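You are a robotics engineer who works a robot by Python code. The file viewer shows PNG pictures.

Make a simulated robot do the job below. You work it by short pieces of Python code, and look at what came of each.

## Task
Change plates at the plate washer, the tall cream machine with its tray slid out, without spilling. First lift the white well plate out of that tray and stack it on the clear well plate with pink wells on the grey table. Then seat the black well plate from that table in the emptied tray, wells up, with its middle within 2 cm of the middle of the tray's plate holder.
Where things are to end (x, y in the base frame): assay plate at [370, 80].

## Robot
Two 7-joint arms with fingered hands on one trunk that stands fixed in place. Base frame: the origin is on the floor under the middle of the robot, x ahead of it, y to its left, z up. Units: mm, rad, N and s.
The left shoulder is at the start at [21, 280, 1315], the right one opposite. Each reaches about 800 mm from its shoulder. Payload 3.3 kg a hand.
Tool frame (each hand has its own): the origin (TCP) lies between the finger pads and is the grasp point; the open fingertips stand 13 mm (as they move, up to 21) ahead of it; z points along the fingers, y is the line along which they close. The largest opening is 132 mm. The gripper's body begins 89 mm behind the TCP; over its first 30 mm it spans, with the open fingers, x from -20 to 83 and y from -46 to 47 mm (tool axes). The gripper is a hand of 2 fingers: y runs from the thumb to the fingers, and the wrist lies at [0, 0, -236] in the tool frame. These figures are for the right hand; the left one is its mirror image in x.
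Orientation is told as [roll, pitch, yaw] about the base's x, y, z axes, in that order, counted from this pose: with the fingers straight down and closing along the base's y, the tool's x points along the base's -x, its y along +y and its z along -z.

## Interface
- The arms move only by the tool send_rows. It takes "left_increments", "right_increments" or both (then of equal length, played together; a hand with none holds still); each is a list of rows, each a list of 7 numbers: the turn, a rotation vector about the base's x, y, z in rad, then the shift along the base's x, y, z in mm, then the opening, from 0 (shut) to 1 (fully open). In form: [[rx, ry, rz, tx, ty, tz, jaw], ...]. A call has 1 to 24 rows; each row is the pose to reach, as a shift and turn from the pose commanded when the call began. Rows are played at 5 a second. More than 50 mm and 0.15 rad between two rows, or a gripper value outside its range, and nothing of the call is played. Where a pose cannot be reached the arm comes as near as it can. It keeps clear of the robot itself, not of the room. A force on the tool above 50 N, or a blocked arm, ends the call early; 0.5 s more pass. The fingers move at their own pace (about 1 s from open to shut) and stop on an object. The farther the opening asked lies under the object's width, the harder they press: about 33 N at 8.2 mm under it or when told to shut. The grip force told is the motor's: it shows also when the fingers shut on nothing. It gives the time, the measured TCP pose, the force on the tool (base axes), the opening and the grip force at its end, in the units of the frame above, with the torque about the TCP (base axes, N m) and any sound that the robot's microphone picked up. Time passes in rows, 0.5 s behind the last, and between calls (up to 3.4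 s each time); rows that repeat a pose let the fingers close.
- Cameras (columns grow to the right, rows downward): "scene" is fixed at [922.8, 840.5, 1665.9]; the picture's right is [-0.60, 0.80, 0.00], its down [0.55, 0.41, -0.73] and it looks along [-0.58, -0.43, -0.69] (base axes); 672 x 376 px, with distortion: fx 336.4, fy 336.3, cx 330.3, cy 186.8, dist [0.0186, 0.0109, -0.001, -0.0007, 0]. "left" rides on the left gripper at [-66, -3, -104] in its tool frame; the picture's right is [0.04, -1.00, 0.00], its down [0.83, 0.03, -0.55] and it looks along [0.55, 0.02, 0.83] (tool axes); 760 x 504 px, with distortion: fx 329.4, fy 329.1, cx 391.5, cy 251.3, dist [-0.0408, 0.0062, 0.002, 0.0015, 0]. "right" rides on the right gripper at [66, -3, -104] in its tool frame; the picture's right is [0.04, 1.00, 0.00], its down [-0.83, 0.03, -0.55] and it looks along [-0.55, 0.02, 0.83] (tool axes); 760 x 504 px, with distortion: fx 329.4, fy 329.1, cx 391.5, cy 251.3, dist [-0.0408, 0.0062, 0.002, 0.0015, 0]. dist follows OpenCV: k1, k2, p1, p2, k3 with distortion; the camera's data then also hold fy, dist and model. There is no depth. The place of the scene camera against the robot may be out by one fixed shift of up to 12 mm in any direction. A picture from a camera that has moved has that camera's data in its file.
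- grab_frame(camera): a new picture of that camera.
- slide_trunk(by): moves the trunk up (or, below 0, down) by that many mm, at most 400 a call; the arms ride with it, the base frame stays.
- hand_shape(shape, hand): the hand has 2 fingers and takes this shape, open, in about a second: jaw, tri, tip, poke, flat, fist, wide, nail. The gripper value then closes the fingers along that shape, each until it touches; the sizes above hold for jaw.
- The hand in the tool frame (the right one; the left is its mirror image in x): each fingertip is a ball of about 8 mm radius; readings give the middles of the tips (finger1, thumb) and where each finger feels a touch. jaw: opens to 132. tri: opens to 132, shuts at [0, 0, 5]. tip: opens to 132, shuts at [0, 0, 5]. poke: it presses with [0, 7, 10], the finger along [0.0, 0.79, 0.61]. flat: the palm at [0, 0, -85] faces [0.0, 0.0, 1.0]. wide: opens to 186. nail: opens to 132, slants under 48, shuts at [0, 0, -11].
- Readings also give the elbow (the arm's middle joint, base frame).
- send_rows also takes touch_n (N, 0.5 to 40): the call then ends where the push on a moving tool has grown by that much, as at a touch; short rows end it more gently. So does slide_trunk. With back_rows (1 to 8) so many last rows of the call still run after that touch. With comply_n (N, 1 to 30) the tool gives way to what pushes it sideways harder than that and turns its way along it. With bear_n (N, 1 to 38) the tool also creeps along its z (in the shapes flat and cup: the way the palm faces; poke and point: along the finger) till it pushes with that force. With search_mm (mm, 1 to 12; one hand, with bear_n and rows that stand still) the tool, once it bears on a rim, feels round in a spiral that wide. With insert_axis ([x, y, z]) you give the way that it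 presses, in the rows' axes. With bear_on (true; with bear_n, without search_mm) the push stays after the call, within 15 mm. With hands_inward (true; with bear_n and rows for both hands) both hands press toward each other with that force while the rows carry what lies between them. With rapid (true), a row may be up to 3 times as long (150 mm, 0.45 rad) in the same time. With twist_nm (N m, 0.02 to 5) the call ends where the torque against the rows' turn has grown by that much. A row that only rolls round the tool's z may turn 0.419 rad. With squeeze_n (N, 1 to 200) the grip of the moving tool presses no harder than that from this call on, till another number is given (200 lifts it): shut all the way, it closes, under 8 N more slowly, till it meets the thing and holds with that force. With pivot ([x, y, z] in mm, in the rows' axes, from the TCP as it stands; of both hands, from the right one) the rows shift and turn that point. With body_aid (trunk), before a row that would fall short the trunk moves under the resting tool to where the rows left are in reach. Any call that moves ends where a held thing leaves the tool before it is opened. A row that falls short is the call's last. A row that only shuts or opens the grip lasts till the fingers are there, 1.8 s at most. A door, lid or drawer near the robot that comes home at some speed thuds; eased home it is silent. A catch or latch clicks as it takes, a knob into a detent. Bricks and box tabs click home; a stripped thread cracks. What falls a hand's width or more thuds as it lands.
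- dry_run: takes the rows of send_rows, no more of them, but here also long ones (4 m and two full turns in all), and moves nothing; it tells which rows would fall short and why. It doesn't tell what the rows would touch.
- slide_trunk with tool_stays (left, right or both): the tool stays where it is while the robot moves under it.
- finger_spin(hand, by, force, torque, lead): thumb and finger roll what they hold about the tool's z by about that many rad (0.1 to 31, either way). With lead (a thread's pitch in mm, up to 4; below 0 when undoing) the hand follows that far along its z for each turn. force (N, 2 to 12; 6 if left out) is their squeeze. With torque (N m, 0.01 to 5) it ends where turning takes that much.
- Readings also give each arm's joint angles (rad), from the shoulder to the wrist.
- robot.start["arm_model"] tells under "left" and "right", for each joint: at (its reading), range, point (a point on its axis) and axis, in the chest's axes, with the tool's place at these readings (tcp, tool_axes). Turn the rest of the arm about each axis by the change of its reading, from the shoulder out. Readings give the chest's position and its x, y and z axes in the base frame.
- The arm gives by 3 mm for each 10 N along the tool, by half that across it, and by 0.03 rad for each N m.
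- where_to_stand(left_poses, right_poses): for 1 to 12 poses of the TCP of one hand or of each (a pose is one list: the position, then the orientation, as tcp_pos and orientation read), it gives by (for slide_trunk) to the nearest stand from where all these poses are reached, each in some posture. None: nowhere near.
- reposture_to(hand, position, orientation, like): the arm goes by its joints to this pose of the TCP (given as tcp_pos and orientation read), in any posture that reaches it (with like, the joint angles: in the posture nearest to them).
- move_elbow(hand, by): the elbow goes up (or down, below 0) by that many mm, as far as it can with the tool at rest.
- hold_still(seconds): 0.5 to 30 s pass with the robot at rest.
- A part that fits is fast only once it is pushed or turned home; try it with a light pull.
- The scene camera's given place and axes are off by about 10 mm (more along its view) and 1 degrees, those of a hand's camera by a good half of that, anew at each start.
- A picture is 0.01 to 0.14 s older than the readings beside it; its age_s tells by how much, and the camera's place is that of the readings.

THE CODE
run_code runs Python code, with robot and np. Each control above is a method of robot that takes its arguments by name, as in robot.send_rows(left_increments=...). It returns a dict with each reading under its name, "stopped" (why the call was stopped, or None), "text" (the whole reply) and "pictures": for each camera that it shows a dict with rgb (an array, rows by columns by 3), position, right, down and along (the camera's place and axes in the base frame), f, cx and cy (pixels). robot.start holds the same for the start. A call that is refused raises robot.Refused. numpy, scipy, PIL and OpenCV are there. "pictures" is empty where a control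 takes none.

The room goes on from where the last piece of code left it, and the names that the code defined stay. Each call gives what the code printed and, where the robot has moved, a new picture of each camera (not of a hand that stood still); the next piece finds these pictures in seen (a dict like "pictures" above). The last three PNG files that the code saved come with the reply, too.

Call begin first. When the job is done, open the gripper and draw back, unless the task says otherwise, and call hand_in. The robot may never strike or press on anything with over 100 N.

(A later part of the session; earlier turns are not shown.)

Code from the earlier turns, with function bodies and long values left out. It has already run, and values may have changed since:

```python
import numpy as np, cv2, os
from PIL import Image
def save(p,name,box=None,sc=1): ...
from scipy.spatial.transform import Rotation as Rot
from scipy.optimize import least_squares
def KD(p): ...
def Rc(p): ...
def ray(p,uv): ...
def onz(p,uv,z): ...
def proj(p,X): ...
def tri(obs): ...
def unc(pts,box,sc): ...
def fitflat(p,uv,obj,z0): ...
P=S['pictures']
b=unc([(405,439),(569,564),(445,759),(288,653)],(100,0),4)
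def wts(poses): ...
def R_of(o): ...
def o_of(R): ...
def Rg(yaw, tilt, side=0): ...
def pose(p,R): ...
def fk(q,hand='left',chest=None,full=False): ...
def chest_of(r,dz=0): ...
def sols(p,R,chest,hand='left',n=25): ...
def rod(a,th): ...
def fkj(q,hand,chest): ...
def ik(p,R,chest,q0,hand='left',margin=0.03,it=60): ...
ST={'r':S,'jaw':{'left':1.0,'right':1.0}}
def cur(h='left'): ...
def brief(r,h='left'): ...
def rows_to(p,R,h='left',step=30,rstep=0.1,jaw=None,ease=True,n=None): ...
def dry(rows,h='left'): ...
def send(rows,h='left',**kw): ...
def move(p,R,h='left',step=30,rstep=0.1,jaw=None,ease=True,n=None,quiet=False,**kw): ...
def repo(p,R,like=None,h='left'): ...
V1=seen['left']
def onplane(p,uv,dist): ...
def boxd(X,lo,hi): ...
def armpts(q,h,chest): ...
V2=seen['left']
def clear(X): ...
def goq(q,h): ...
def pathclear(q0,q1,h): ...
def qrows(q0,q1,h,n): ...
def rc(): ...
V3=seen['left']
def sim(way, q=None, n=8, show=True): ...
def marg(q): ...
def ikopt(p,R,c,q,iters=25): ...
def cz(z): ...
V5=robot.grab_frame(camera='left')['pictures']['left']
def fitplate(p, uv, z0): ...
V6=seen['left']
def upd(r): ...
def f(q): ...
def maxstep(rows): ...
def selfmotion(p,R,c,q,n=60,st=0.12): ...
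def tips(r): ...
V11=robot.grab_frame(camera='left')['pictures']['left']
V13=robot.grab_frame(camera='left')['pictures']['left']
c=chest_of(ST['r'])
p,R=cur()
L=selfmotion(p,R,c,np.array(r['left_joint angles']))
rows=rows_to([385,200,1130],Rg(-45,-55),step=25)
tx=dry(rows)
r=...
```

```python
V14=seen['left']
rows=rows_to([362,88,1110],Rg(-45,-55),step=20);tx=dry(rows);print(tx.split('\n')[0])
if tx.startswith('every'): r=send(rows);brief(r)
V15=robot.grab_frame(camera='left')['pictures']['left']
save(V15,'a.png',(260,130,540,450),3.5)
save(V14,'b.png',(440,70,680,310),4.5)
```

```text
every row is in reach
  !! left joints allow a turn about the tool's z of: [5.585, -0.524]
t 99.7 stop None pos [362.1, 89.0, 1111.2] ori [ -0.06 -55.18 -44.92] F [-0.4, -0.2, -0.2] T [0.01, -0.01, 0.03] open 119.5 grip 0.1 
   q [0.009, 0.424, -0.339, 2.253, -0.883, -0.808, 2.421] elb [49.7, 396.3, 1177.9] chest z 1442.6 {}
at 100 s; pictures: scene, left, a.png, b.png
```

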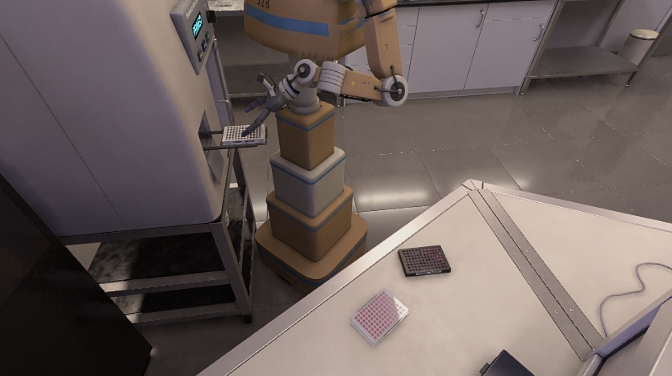

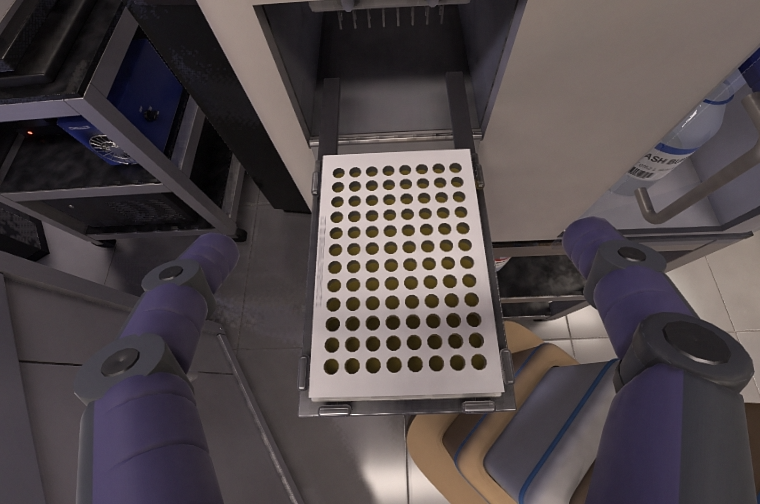

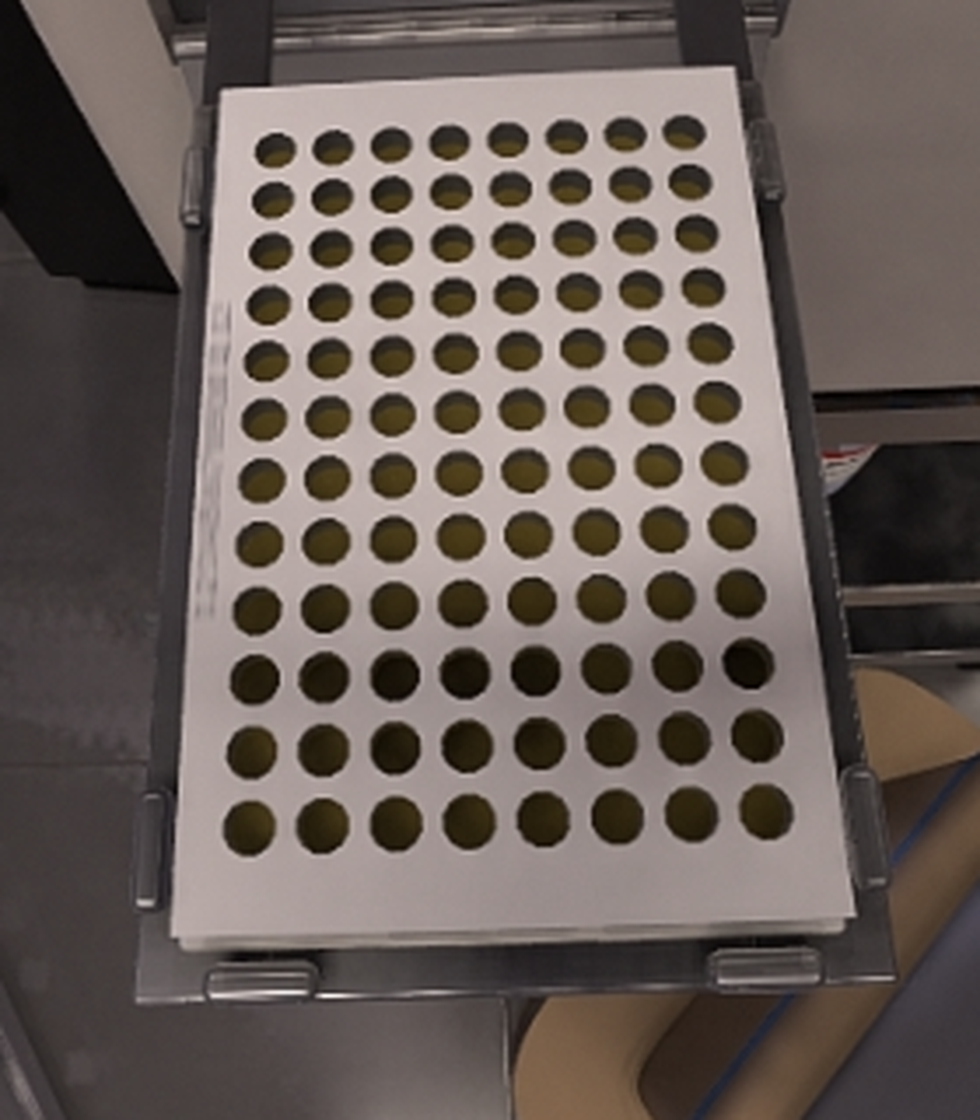

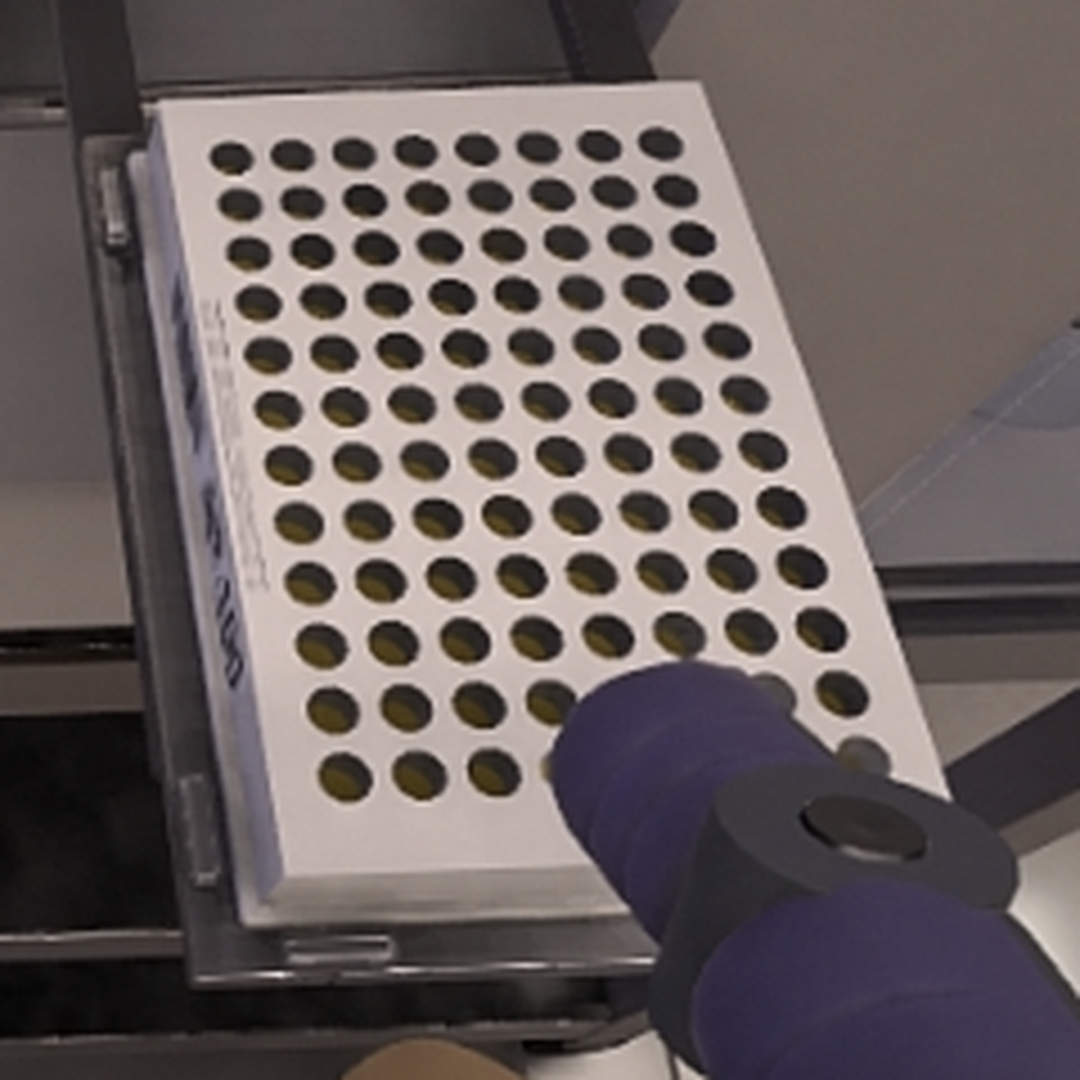

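```python
GRID=np.array([[(i-5.5)*9,(j-3.5)*9,0] for i in range(12) for j in range(8)])
def world(x,obj): return np.array(obj,float)@Rot.from_euler('z',x[3],degrees=True).as_matrix().T+x[:3]
def refine(p,x,dark=True,it=3,ch=None):
    g=cv2.cvtColor(p['rgb'],cv2.COLOR_RGB2GRAY).astype(np.float32) if ch is None else ch(p['rgb'].astype(np.float32))
    uv=proj(p,world(x,GRID));H=None
    s=np.linspace(-4.5,4.5,27);gx,gy=np.meshgrid(s,s);rr=np.hypot(gx,gy)
    K,D=KD(p)
    und=lambda u:cv2.undistortPoints(np.array(u,float).reshape(-1,1,2),K,D).reshape(-1,2)
    red=lambda n:cv2.projectPoints(np.c_[n,np.ones(len(n))],np.zeros(3),np.zeros(3),K,D)[0].reshape(-1,2)
    H=cv2.findHomography(GRID[:,:2],und(uv))[0]
    for _ in range(it):
        obs=[];ok=[]
        for c in GRID[:,:2]:
            pts=np.c_[gx.ravel()+c[0],gy.ravel()+c[1]];u=red(cv2.perspectiveTransform(pts[None],H)[0]).astype(np.float32)
            v=cv2.remap(g,u[:,0].reshape(27,27),u[:,1].reshape(27,27),cv2.INTER_LINEAR)
            bg=np.median(v[rr>4.3]);fg=np.median(v[rr<2])
            w=np.clip((v-bg)/(fg-bg+1e-6),0,1);w=np.clip((w-.25)*2,0,1)*(rr<4.5)
            a=w.sum()*(9/26)**2
            m=c+[(w*gx).sum()/(w.sum()+1e-9),(w*gy).sum()/(w.sum()+1e-9)]
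            obs.append(red(cv2.perspectiveTransform(m[None,None],H)[0])[0]);ok.append(22<a<48 and abs(fg-bg)>(25 if dark else 6))
        obs=np.array(obs);ok=np.array(ok)
        H,mask=cv2.findHomography(GRID[ok,:2],und(obs[ok]),cv2.RANSAC,0.5/329)
        idx=np.where(ok)[0][mask.ravel()>0]
    return idx,obs[idx]
OBS=[]
for nm,p,cs in [('V15',V15,unc([(275,150),(684,132),(765,811),(249,828)],(260,130),3.5)),('V14',V14,unc([(231,158),(660,143),(862,761),(345,776)],(440,70),4.5)),('V1',V1,unc([(358,313),(188,406),(508,540),(676,468)],(240,60),6))]:
    x,e=fitplate(p,cs,1050);idx,uv=refine(p,x);x2,e2=fitflat(p,uv,GRID[idx],1050);print(nm,x,e,len(idx),x2[:3],np.degrees(x2[3]),e2)
    OBS.append((p,'white',GRID[idx],uv))
save(V3,'a.png',(570,40,740,210),6);save(V2,'b.png',(250,0,380,90),8);save(V13,'c.png',(220,230,350,380),7)
```

```text
V15 [ 366.85   81.33 1075.52  -44.85] 0.12082725005548144 96 [ 366.87   81.33 1075.59] -44.836847451012574 0.0709697231221735
V14 [ 367.4    81.04 1074.02  -44.77] 0.22770351324436533 86 [ 367.38   81.11 1074.1 ] -44.73618725681038 0.12078726031775702
V1 [ 371.91   85.63 1075.46  -44.71] 0.20151523008312203 96 [ 371.8    85.46 1075.34] -45.00860171097565 0.10880964883834252
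at 100 s; pictures: a.png, b.png, c.png
```

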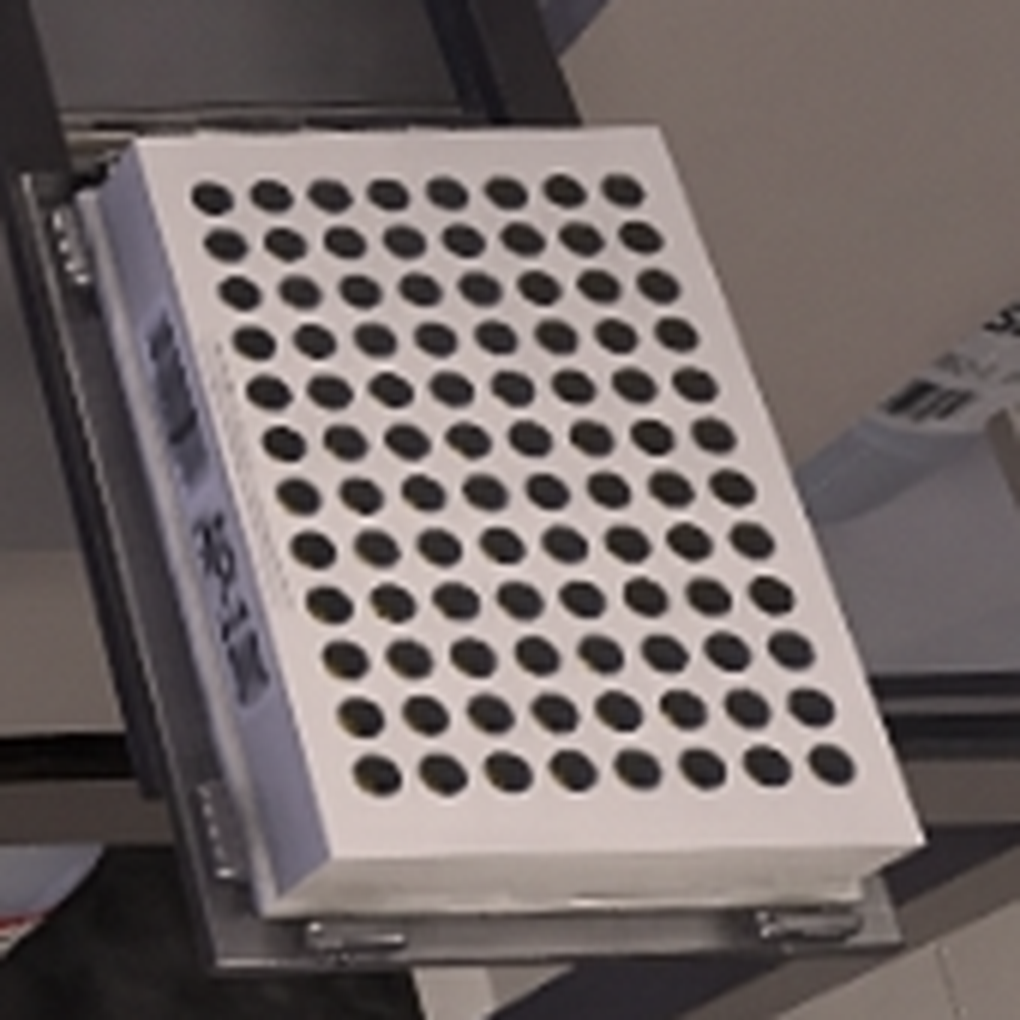

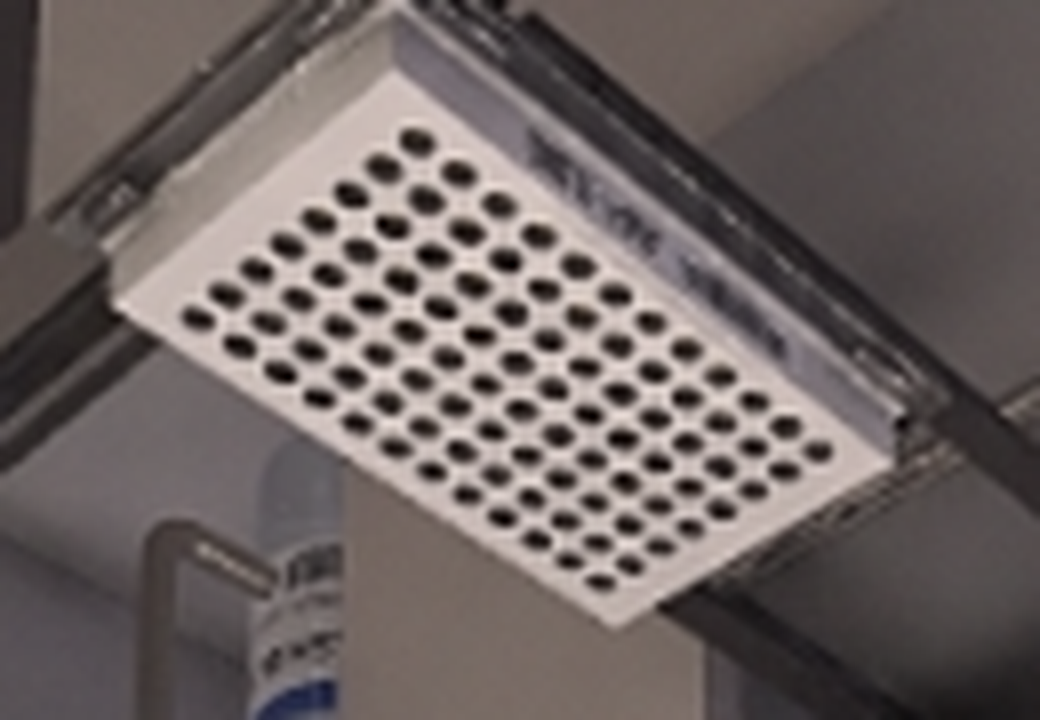

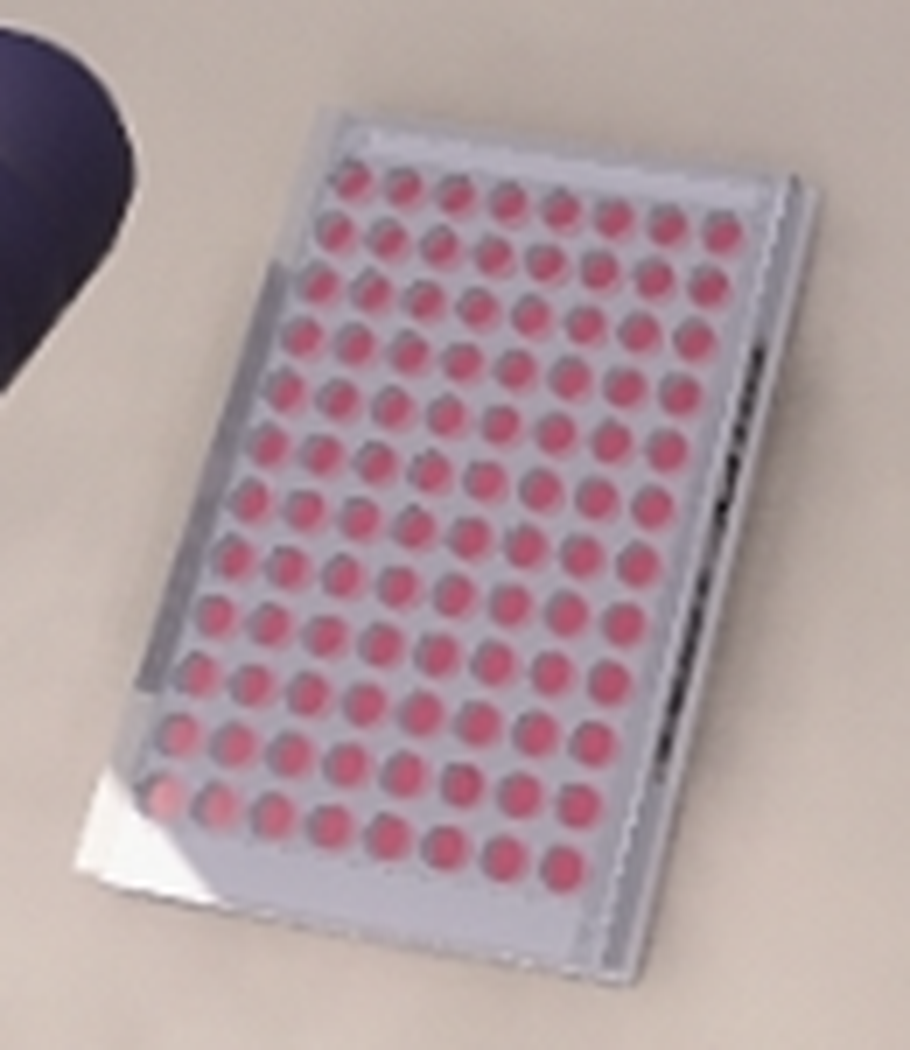

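```python
for nm,p,cs in [('V3',V3,unc([(211,198),(623,190),(831,764),(378,775)],(570,40),6)),('V2',V2,unc([(417,142),(197,318),(600,581),(817,452)],(250,0),8))]:
    x,e=fitplate(p,cs,1050);idx,uv=refine(p,x);x2,e2=fitflat(p,uv,GRID[idx],1050);print(nm,x,e,len(idx),x2[:3],np.degrees(x2[3]),e2)
    OBS.append((p,'white',GRID[idx],uv))
def corner_obj(p,uv,z0):
    x,e=fitplate(p,uv,z0);W=onz(p,uv,x[2]);L=(W-x[:3])@Rot.from_euler('z',x[3],degrees=True).as_matrix()
    print(x,e);return np.sign(L)*[49.5,31.5,0]
for p,uv in [(V5,unc([(183,123),(525,116),(547,690),(146,694)],(280,200),4)),(V6,unc([(198,136),(619,125),(650,835),(135,840)],(260,160),4)),(V11,unc([(207,152),(667,131),(772,910),(141,924)],(240,70),3)),(V13,unc([(351,179),(722,230),(562,868),(158,795)],(220,230),7))]:
    OBS.append((p,'pink',corner_obj(p,uv,880),uv))
OBS.append((P['left'],'black',corner_obj(P['left'],b,880),b))
def corr(p,c):
    R=Rc(p);R2=R@Rot.from_rotvec(c[3:6]).as_matrix();q=dict(p);q['position']=np.array(p['position'])+R@c[:3];q['right'],q['down'],q['along']=R2.T;return q
def ba(fixz=True):
    n=len(OBS)
    def f(v):
        c=v[:6];pl={'white':v[6:10],'pink':v[10:14],'black':v[14:18]};out=[]
        for i,(p,nm,obj,uv) in enumerate(OBS):
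            e=v[18+6*i:24+6*i];pp=corr(corr(p,c),e)
            out.append(((proj(pp,world(pl[nm],obj))-uv)/(0.15*np.sqrt(len(uv)/12) if len(uv)>4 else 0.3)).ravel())
            out.append(e/[.4,.4,.4,.002,.002,.002])
        out.append(c/[8,8,8,.012,.012,.012])
        out.append([(pl['pink'][2]-pl['black'][2])/.2])
        if fixz: out.append([(pl['pink'][2]-874.7)/.7])
        return np.concatenate(out)
    v0=np.r_[np.zeros(6),370,80,1070,-45,520,686,875,-10.6,312,699,875,-45,np.zeros(6*n)]
    r=least_squares(f,v0,x_scale='jac');cov=np.linalg.inv(r.jac.T@r.jac)
    print('cam',r.x[:3],np.degrees(r.x[3:6]),'sd',np.sqrt(np.diag(cov))[:3],'\n white',r.x[6:10],'sd',np.sqrt(np.diag(cov))[6:10],'pink',r.x[10:14],'black',r.x[14:18],'cost',r.cost)
    return r.x
v=ba(False);v=ba(True);CC=v[:6]
```

```text
V3 [ 367.16   80.15 1076.64  -44.53] 0.16987917509015377 96 [ 367.16   80.21 1076.66] -44.57084329431781 0.1170609062486678
V2 [ 371.04   84.64 1075.5   -45.  ] 0.0805327572039745 96 [ 371.17   84.89 1075.83] -44.879861500349676 0.08923065996267919
[517.26 685.21 880.92 -10.59] 0.12739287177415595
[517.01 685.99 881.32 -10.61] 0.3495169547040973
[518.95 687.28 880.49 -10.63] 0.3355866790509827
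[515.76 685.2  880.78 -10.6 ] 0.19276333394863332
[312.12 698.95 885.3  -44.78] 0.12589787295432636
cam [-1.03 -3.92  9.47] [ 0.17 -0.    0.22] sd [1.06 1.85 2.92] 
 white [ 372.87   76.67 1068.29  -44.99] sd [1.37 2.57 2.14 0.1 ] pink [525.32 686.14 873.69 -10.82] black [312.24 699.83 873.7  -44.93] cost 30.47492076423739
cam [-1.41 -3.19  8.25] [ 0.17 -0.    0.23] sd [0.63 0.88 1.  ] 
 white [ 372.33   77.72 1069.19  -45.  ] sd [0.68 1.04 0.77 0.1 ] pink [524.29 686.7  874.6  -10.83] black [312.32 700.33 874.61 -44.94] cost 30.574434177046093
at 100 s; pictures: none, as the robot has not moved
```

```python
def cam(p=None):
    if p is None: p=robot.grab_frame(camera='left')['pictures']['left']
    return corr(p,CC)
def fitgrid(p,x0,dark=True,full=False,**kw):
    idx,uv=refine(p,np.array(x0,float),dark,**kw)
    if full:
        f=lambda v:(proj(p,GRID[idx]@Rot.from_euler('xyz',v[3:],degrees=True).as_matrix().T+v[:3])-uv).ravel()
        r=least_squares(f,np.r_[x0[:3],0,0,x0[3]]);return r.x,len(idx),np.sqrt(2*r.cost/len(idx))
    f=lambda v:(proj(p,world(v,GRID[idx]))-uv).ravel()
    r=least_squares(f,np.array(x0,float));return r.x,len(idx),np.sqrt(2*r.cost/len(idx))
WH=np.array([372.3,77.7,1069.2,-45.]);PK=np.array([524.3,686.7,874.6,-10.8]);BK=np.array([312.3,700.3,874.6,-44.9])
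RW=Rg(-45,-55)
gp=WH[:3]+[0,0,-4.8]-5.6*RW[:,2];print(gp)
r=move(gp+[0,0,25],RW,step=8,jaw=0.76,n=8)
print(r['left_fingertips'])
p=cam();print(fitgrid(p,WH),fitgrid(p,WH,full=True));print(tips(r))
def overlay(p,pts=(),balls=(),name='a.png',sc=2,box=None,lines=()):
    big=cv2.resize(p['rgb'],None,fx=sc,fy=sc,interpolation=cv2.INTER_CUBIC)
    tp=lambda u:tuple(int(round(a)) for a in (u+.5)*sc-.5)
    for T in balls:
        u=proj(p,T)[0];rad=8*329/np.linalg.norm(T-p['position']);cv2.circle(big,tp(u),int(rad*sc),(0,255,0),1)
    for T in pts: cv2.circle(big,tp(proj(p,T)[0]),2,(255,0,0),-1)
    for L in lines:
        L=np.array(L)
        for a,b_ in zip(L,np.roll(L,1,0)):
            U=proj(p,np.linspace(a,b_,12))
            for u,w_ in zip(U[:-1],U[1:]): cv2.line(big,tp(u),tp(w_),(0,255,255),1,cv2.LINE_AA)
    if box: big=big[int(box[1]*sc):int(box[3]*sc),int(box[0]*sc):int(box[2]*sc)]
    Image.fromarray(big).save(name)
overlay(p,balls=tips(r),box=(150,100,660,480),sc=2.6)
```

```text
[ 369.06   80.94 1067.61]
  !! left joints allow a turn about the tool's z of: [5.585, -0.873]
t 102.2 stop None pos [368.1, 80.8, 1092.0] ori [ -0.06 -55.18 -44.92] F [-0.2, -0.7, 1.3] T [0.02, 0.0, 0.01] open 99.3 grip 0.0 
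   q [-0.024, 0.37, -0.351, 2.169, -0.784, -0.792, 2.258] elb [38.9, 376.3, 1166.0] chest z 1442.6 {}
[[0.4, 58.2, 5.1], [-0.2, -58.8, 5.3]]
(array([ 372.5 ,   77.14, 1070.21,  -44.95]), 96, np.float64(0.06384495360776131)) (array([ 372.5 ,   77.14, 1070.21,   -0.01,    0.  ,  -44.95]), 96, np.float64(0.06373988324020667))
[[ 412.03  119.18 1088.73]
 [ 329.7    36.04 1089.17]]
at 102 s; pictures: scene, left, a.png
```

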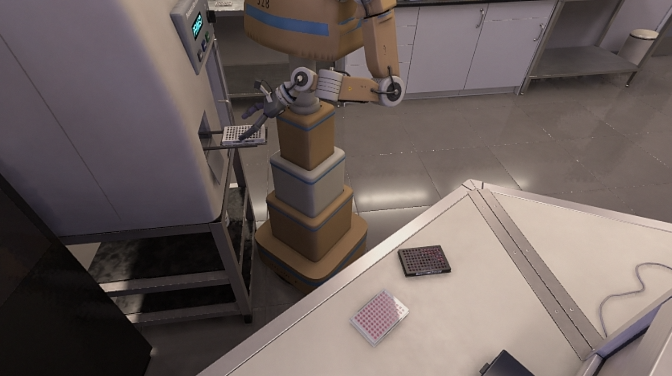

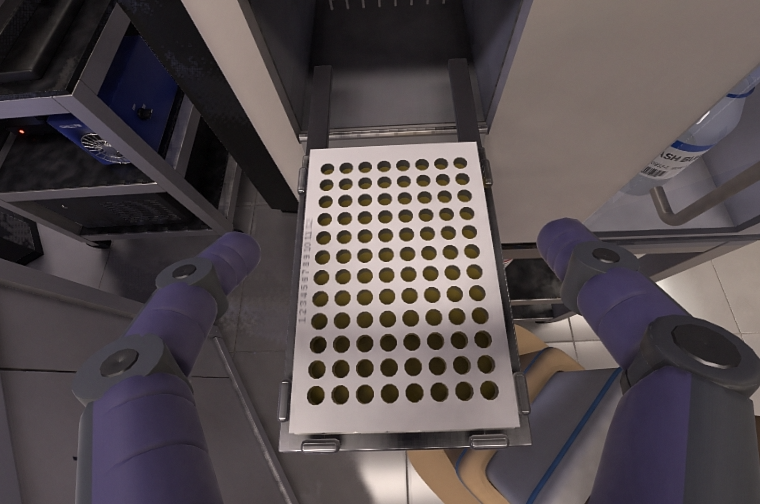

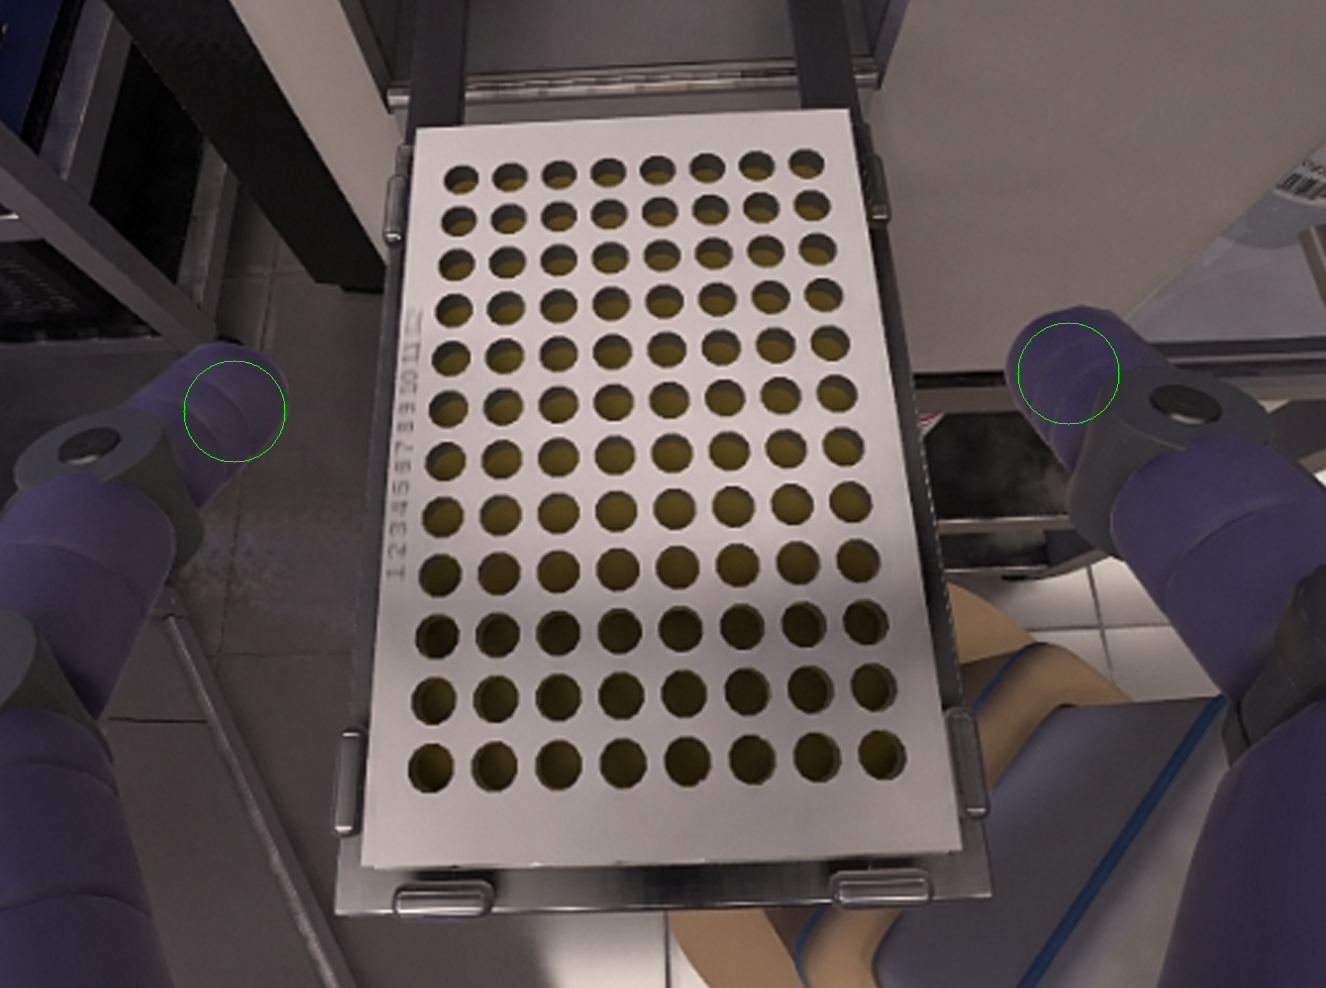

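```python
WH=np.array([372.5,77.3,1069.8,-45.]);VT0=p
gp=WH[:3]+[0,0,-4.8]-5.5*RW[:,2];print(gp)
r=move(gp,RW,step=4,touch_n=3.0)
print(tips(r));p=cam();print(fitgrid(p,WH,full=True))
save(seen['scene'] if False else robot.grab_frame(camera='scene')['pictures']['scene'],'b.png',(190,80,310,170),9)
```

```text
[ 369.31   80.49 1068.15]
  !! left joints allow a turn about the tool's z of: [5.411, -1.047]
t 104.5 stop None pos [369.5, 79.7, 1068.4] ori [ -0.23 -55.06 -44.92] F [-0.2, -0.3, 0.2] T [-0.02, -0.01, 0.01] open 99.3 grip 0.1 
   q [-0.073, 0.346, -0.356, 2.091, -0.681, -0.738, 2.108] elb [24.6, 369.5, 1166.7] chest z 1442.6 {}
[[ 413.51  117.97 1065.02]
 [ 330.99   35.04 1065.66]]
(array([ 371.79,   77.43, 1070.7 ,   -0.1 ,   -0.02,  -45.09]), 96, np.float64(0.0840147288939752))
at 105 s; pictures: scene, left, b.png
```

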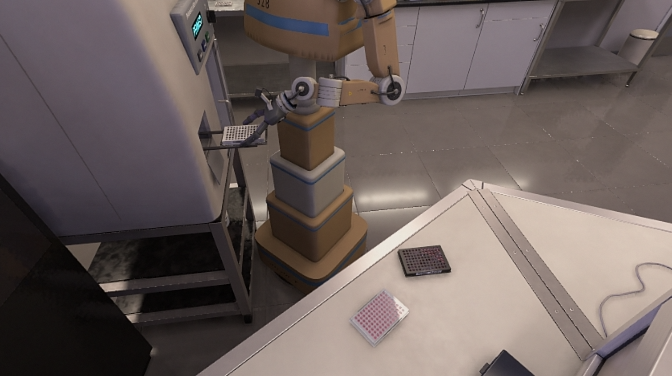

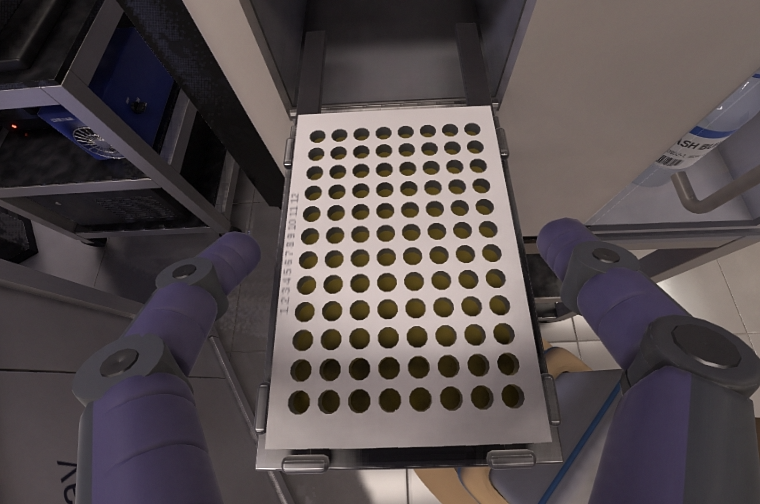

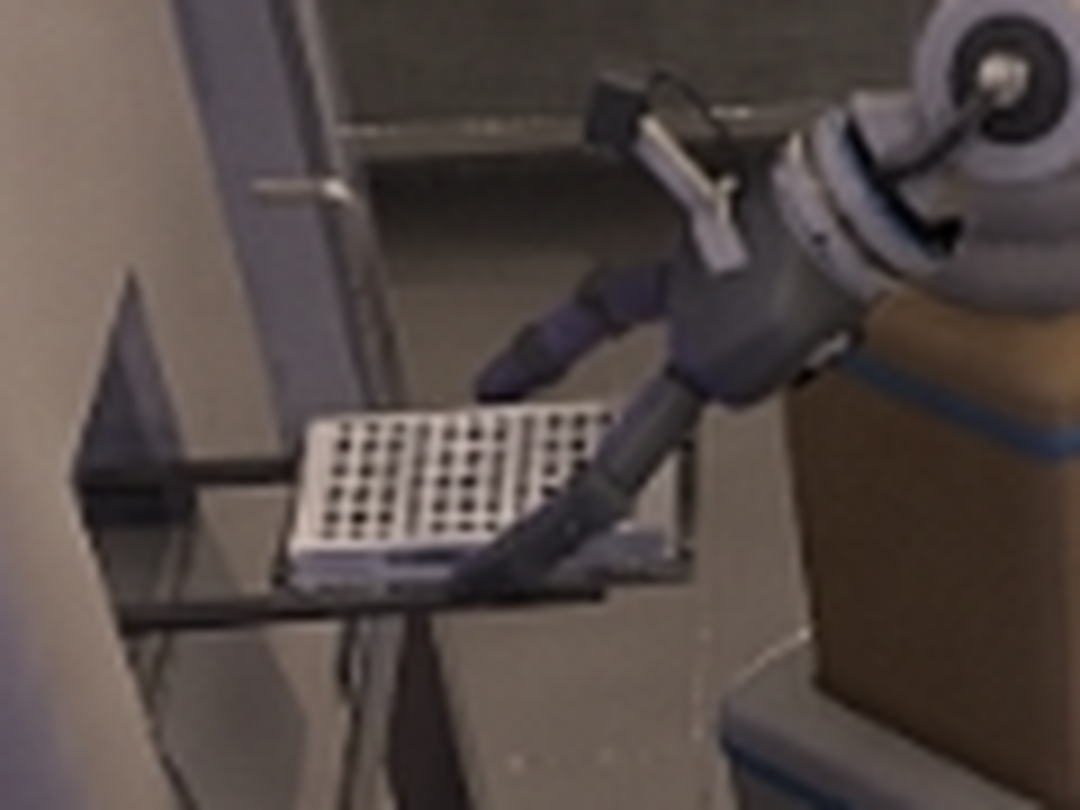

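```python
VT1=p
rows=[[0,0,0,0.2,0.3,0.6,j] for j in (0.73,0.70,0.67,0.64,0.61,0.58,0.55,0.52,0.50,0.50,0.50)]
r=send(rows,squeeze_n=15);brief(r);print(r['left_fingertips'],tips(r))
p=cam();print(fitgrid(p,WH,full=True))
```

```text
!! left joints allow a turn about the tool's z of: [5.411, -1.047]
t 107.3 stop None pos [369.7, 80.1, 1068.6] ori [ -0.23 -55.06 -44.92] F [-1.0, -0.7, -0.4] T [0.01, 0.01, -0.01] open 75.2 grip 15.3 
   q [-0.072, 0.346, -0.354, 2.091, -0.682, -0.738, 2.11] elb [24.6, 369.5, 1166.7] chest z 1442.6 {'left_touch': [[-0.1, 40.1, 5.5], [0.5, -41.9, 4.7]]}
[[-0.1, 44.8, 4.7], [0.2, -45.8, 4.4]] [[ 404.19  108.94 1065.89]
 [ 339.71   45.3  1066.02]]
(array([ 372.21,   78.09, 1070.73,   -0.09,   -0.  ,  -45.13]), 96, np.float64(0.07683663300981705))
at 107 s; pictures: scene, left
```

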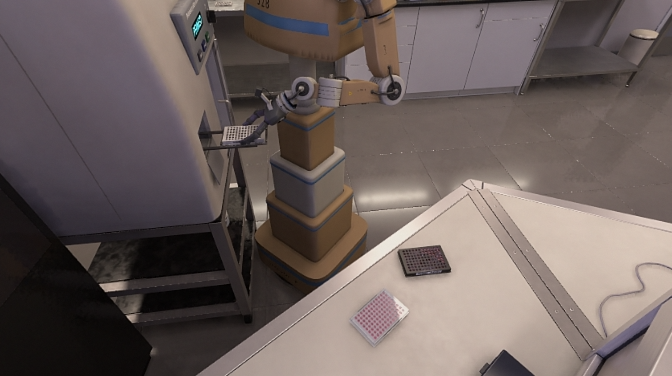

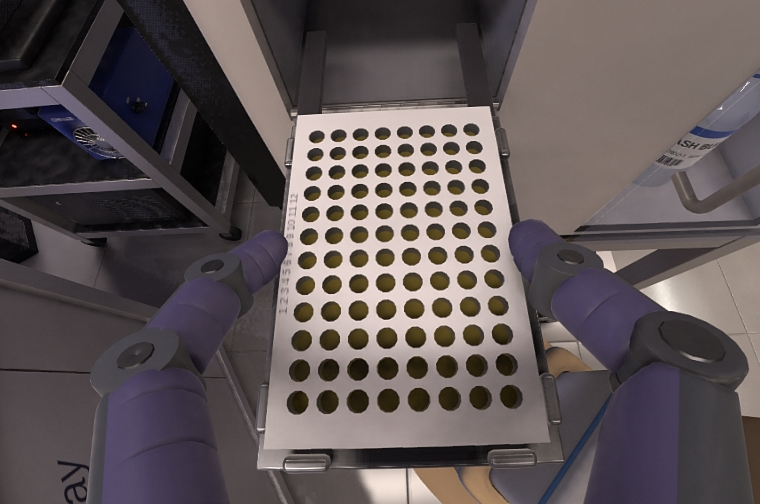

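```python
def inhand(p,x6,r=None):
    # plate pose in the tool frame
    pt,Rt=cur();Rp=Rot.from_euler('xyz',x6[3:],degrees=True).as_matrix()
    return Rt.T@(x6[:3]-pt),Rt.T@Rp
x6,_,_=fitgrid(p,WH,full=True);HP,HR=inhand(p,x6);print(HP)
def held(p=None,dark=True,**kw):
    p=cam() if p is None else p
    pt,Rt=cur();c=pt+Rt@HP;yaw=Rot.from_matrix(Rt@HR).as_euler('xyz',degrees=True)[2]
    x6,n,e=fitgrid(p,[*c,yaw],dark,full=True,**kw);hp,hr=inhand(p,x6)
    print('plate',x6,n,round(e,2),'slip',hp-HP,np.degrees(Rot.from_matrix(hr@HR.T).as_rotvec()));return x6,p
pt,_=cur()
r=move(pt+[0,0,8],None,n=8,touch_n=6)
x6,p=held()
```

```text
[-3.57  0.35  1.4 ]
  !! left joints allow a turn about the tool's z of: [5.411, -1.047]
t 109.1 stop None pos [369.3, 79.9, 1077.6] ori [ -0.11 -55.12 -44.98] F [-0.6, 0.1, -1.1] T [-0.02, -0.01, -0.01] open 75.2 grip 15.2 
   q [-0.056, 0.353, -0.353, 2.117, -0.716, -0.759, 2.157] elb [32.6, 369.2, 1165.1] chest z 1442.6 {'left_touch': [[0.0, 40.4, 5.0], [-0.2, -41.6, 4.6]]}
plate [ 373.33   78.07 1079.31    0.09    0.08  -45.03] 96 0.08 slip [-0.2   1.21  1.02] [-0.12  0.14  0.06]
at 109 s; pictures: scene, left
```

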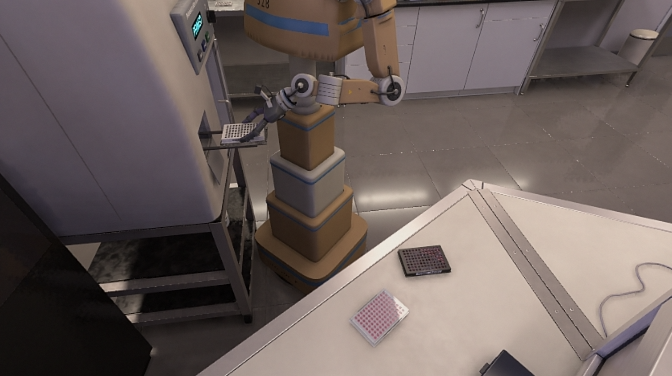

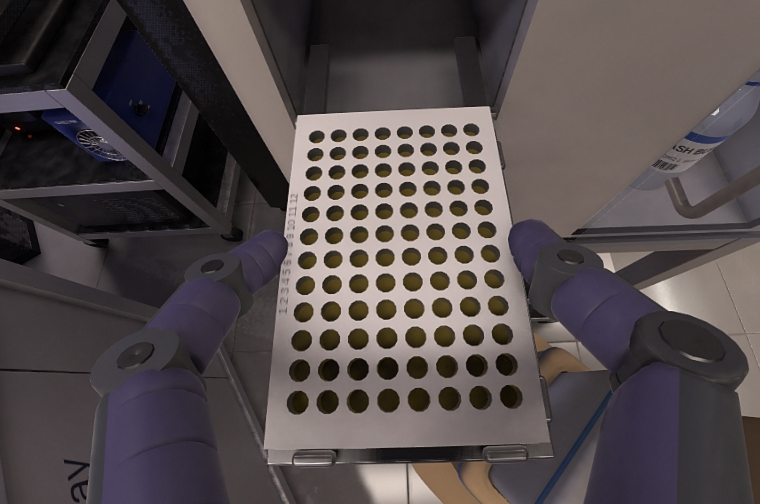

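```python
def incam(p,x6):
    R=Rc(p);return R.T@(x6[:3]-p['position']),R.T@Rot.from_euler('xyz',x6[3:],degrees=True).as_matrix()
CP,CR=incam(p,x6);HP,HR=inhand(p,x6)
def held(p=None,dark=True,**kw):
    p=cam() if p is None else p
    R=Rc(p);c=p['position']+R@CP;yaw=Rot.from_matrix(R@CR).as_euler('xyz',degrees=True)[2]
    x6,n,e=fitgrid(p,[*c,yaw],dark,full=True,**kw);cp,cr=incam(p,x6)
    print('plate',x6,n,round(e,2),'slip',cp-CP,np.degrees(Rot.from_matrix(cr@CR.T).as_rotvec()));return x6,p
def smove(p,R,step=15,rstep=0.04,**kw):
    rows=rows_to(p,R,step=step,rstep=rstep)
    k=max(1,int(np.ceil(len(rows)/24)));tx=dry(rows[k-1::k][:23]+[rows[-1]] if k>1 else rows)
    if not tx.startswith('every'): print('DRY:',tx);raise RuntimeError('not in reach')
    if len(rows)>24: rows=rows_to(p,R,n=24);print('peak step',maxstep(rows))
    r=send(rows,**kw);brief(r)
    if r['stopped'] and not kw: raise RuntimeError('stopped')
    return r
r=smove([367,83,1105],RW,step=6);held()
r=smove([385,220,1105],Rg(-40,-55));held()
```

```text
!! left joints allow a turn about the tool's z of: [5.585, -0.698]
t 111.0 stop None pos [367.9, 83.9, 1104.0] ori [  0.23 -54.66 -44.98] F [0.2, -0.7, -0.4] T [-0.04, -0.01, 0.01] open 75.2 grip 15.4 
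   q [0.019, 0.393, -0.351, 2.211, -0.866, -0.822, 2.377] elb [52.6, 383.1, 1172.6] chest z 1442.6 {'left_touch': [[-0.2, 40.3, 4.5], [0.8, -40.7, 5.2]]}
plate [ 370.7    80.97 1105.33    0.11    0.62  -44.87] 96 0.07 slip [ 0.   -0.01 -0.  ] [ 0.02  0.01 -0.  ]
  !! left joints allow a turn about the tool's z of: [5.585, -0.524]
t 114.4 stop None pos [384.2, 219.3, 1106.0] ori [  0.11 -55.06 -40.39] F [0.8, -0.1, -1.6] T [0.01, -0.01, -0.04] open 75.2 grip 14.6 
   q [-0.131, 0.712, -0.037, 2.189, -0.876, -0.45, 2.482] elb [21.9, 472.2, 1219.3] chest z 1443.7 {'left_touch': [[-0.3, 40.4, 5.5], [0.1, -41.2, 4.5]]}
plate [ 387.29  215.92 1108.42    0.17    0.05  -40.21] 96 0.07 slip [-0.    0.01  0.02] [-0.    0.03 -0.  ]
at 114 s; pictures: scene, left
```

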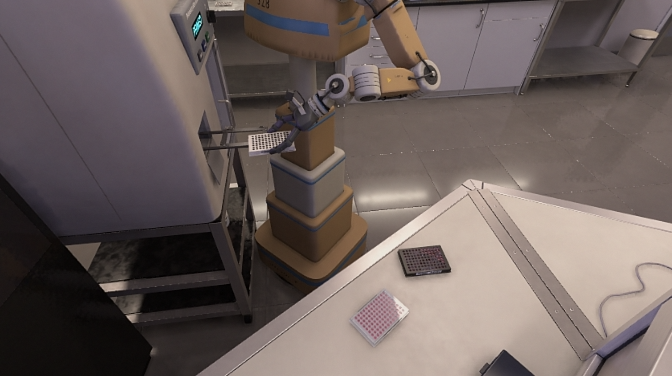

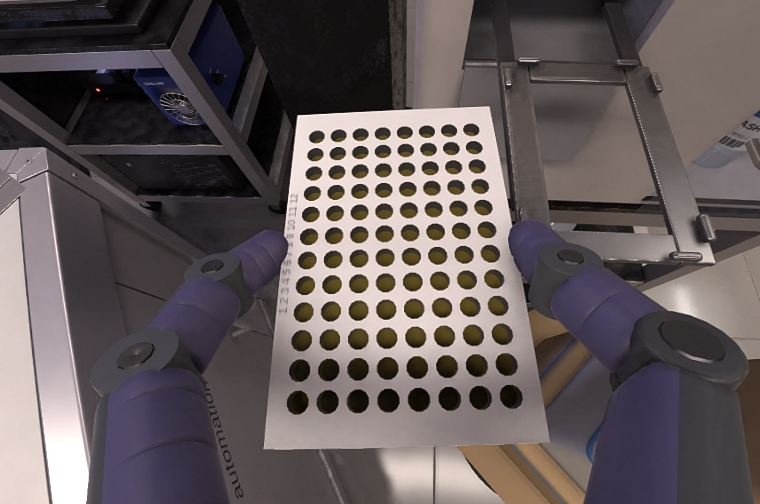

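```python
VT2=cam(seen['left'])
r=smove([440,420,1100],Rg(-18,-55));held()
r=smove([480,560,1110],Rg(0,-55));held()
```

```text
!! left joints allow a turn about the tool's z of: [5.76, -0.698]
t 119.2 stop None pos [440.4, 421.6, 1100.1] ori [ -0.29 -55.23 -17.93] F [0.0, 0.3, -0.3] T [-0.01, -0.01, -0.04] open 75.2 grip 15.1 
   q [-0.236, 0.831, 0.274, 1.854, -0.773, -0.267, 2.484] elb [2.1, 500.5, 1251.5] chest z 1443.5 {'left_touch': [[-0.2, 41.0, 5.2], [0.1, -41.6, 5.6]]}
plate [ 443.24  419.87 1100.85   -0.13    0.02  -18.15] 96 0.05 slip [-0.01  0.    0.06] [-0.05  0.06  0.01]
  !! left joints allow a turn about the tool's z of: [6.109, -5.236]
t 123.1 stop None pos [481.3, 558.7, 1109.8] ori [ -0.34 -55.06   0.57] F [0.8, 0.1, -0.3] T [0.01, -0.01, -0.02] open 75.2 grip 15.2 
   q [-0.068, 0.885, 0.305, 1.531, -0.733, -0.305, 2.506] elb [34.5, 514.6, 1264.4] chest z 1443.5 {'left_touch': [[-0.1, 40.2, 4.1], [0.2, -40.5, 4.6]]}
plate [ 482.52  558.3  1111.34   -0.1     0.2     0.16] 96 0.05 slip [-0.01 -0.    0.1 ] [-0.05  0.07  0.01]
at 123 s; pictures: scene, left
```

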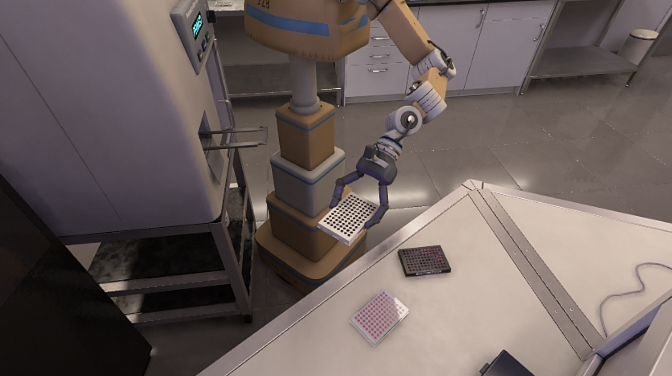

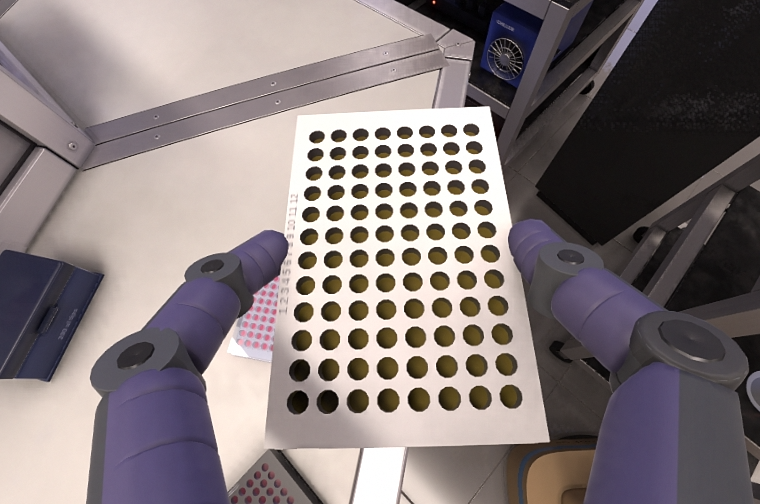

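```python
r=upd(robot.move_elbow(hand='left',by=-35));brief(r);held()
r=upd(robot.move_elbow(hand='left',by=-35));brief(r);held()
r=smove([495,625,1150],Rg(0,-55));held()
```

```text
t 124.0 stop None pos [481.4, 558.2, 1109.8] ori [ -0.34 -55.06   0.46] F [0.7, 0.0, -0.4] T [-0.04, 0.06, 0.02] open 75.2 grip 15.1 
   q [0.03, 0.703, 0.506, 1.497, -0.927, -0.429, 2.321] elb [52.6, 476.5, 1233.9] chest z 1443.2 {'left_touch': [[0.2, 39.9, 4.8], [0.1, -40.8, 4.9]]}
plate [ 482.71  557.82 1111.4    -0.08    0.18    0.11] 96 0.05 slip [-0.03 -0.03  0.09] [-0.05  0.07  0.01]
t 125.1 stop None pos [480.4, 558.6, 1109.0] ori [ -0.34 -55.06   0.46] F [0.3, -0.3, -1.8] T [0.05, 0.04, -0.02] open 74.8 grip 15.2 
   q [0.246, 0.436, 0.864, 1.433, -1.199, -0.712, 2.018] elb [101.1, 423.6, 1201.6] chest z 1443.0 {'left_touch': [[-0.3, 41.1, 5.3], [0.5, -41.5, 4.8]]}
plate [ 484.56  558.92 1111.14   -0.12    0.2     0.07] 96 0.05 slip [-0.12 -0.07  0.03] [-0.04  0.08  0.01]
  !! left joints allow a turn about the tool's z of: [5.934, -5.061]
t 127.2 stop None pos [494.4, 624.8, 1151.3] ori [  0.29 -54.6   -0.11] F [-0.9, -0.2, -0.4] T [-0.02, 0.01, 0.02] open 74.8 grip 14.8 
   q [0.41, 0.668, 0.817, 1.122, -1.227, -0.668, 1.974] elb [120.2, 478.9, 1254.2] chest z 1442.9 {'left_touch': [[-0.1, 41.0, 5.9], [-0.1, -41.1, 5.4]]}
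plate [ 498.88  624.78 1150.78    0.16    0.72   -0.03] 96 0.05 slip [-0.12 -0.08  0.06] [-0.05  0.09  0.01]
at 127 s; pictures: scene, left
```

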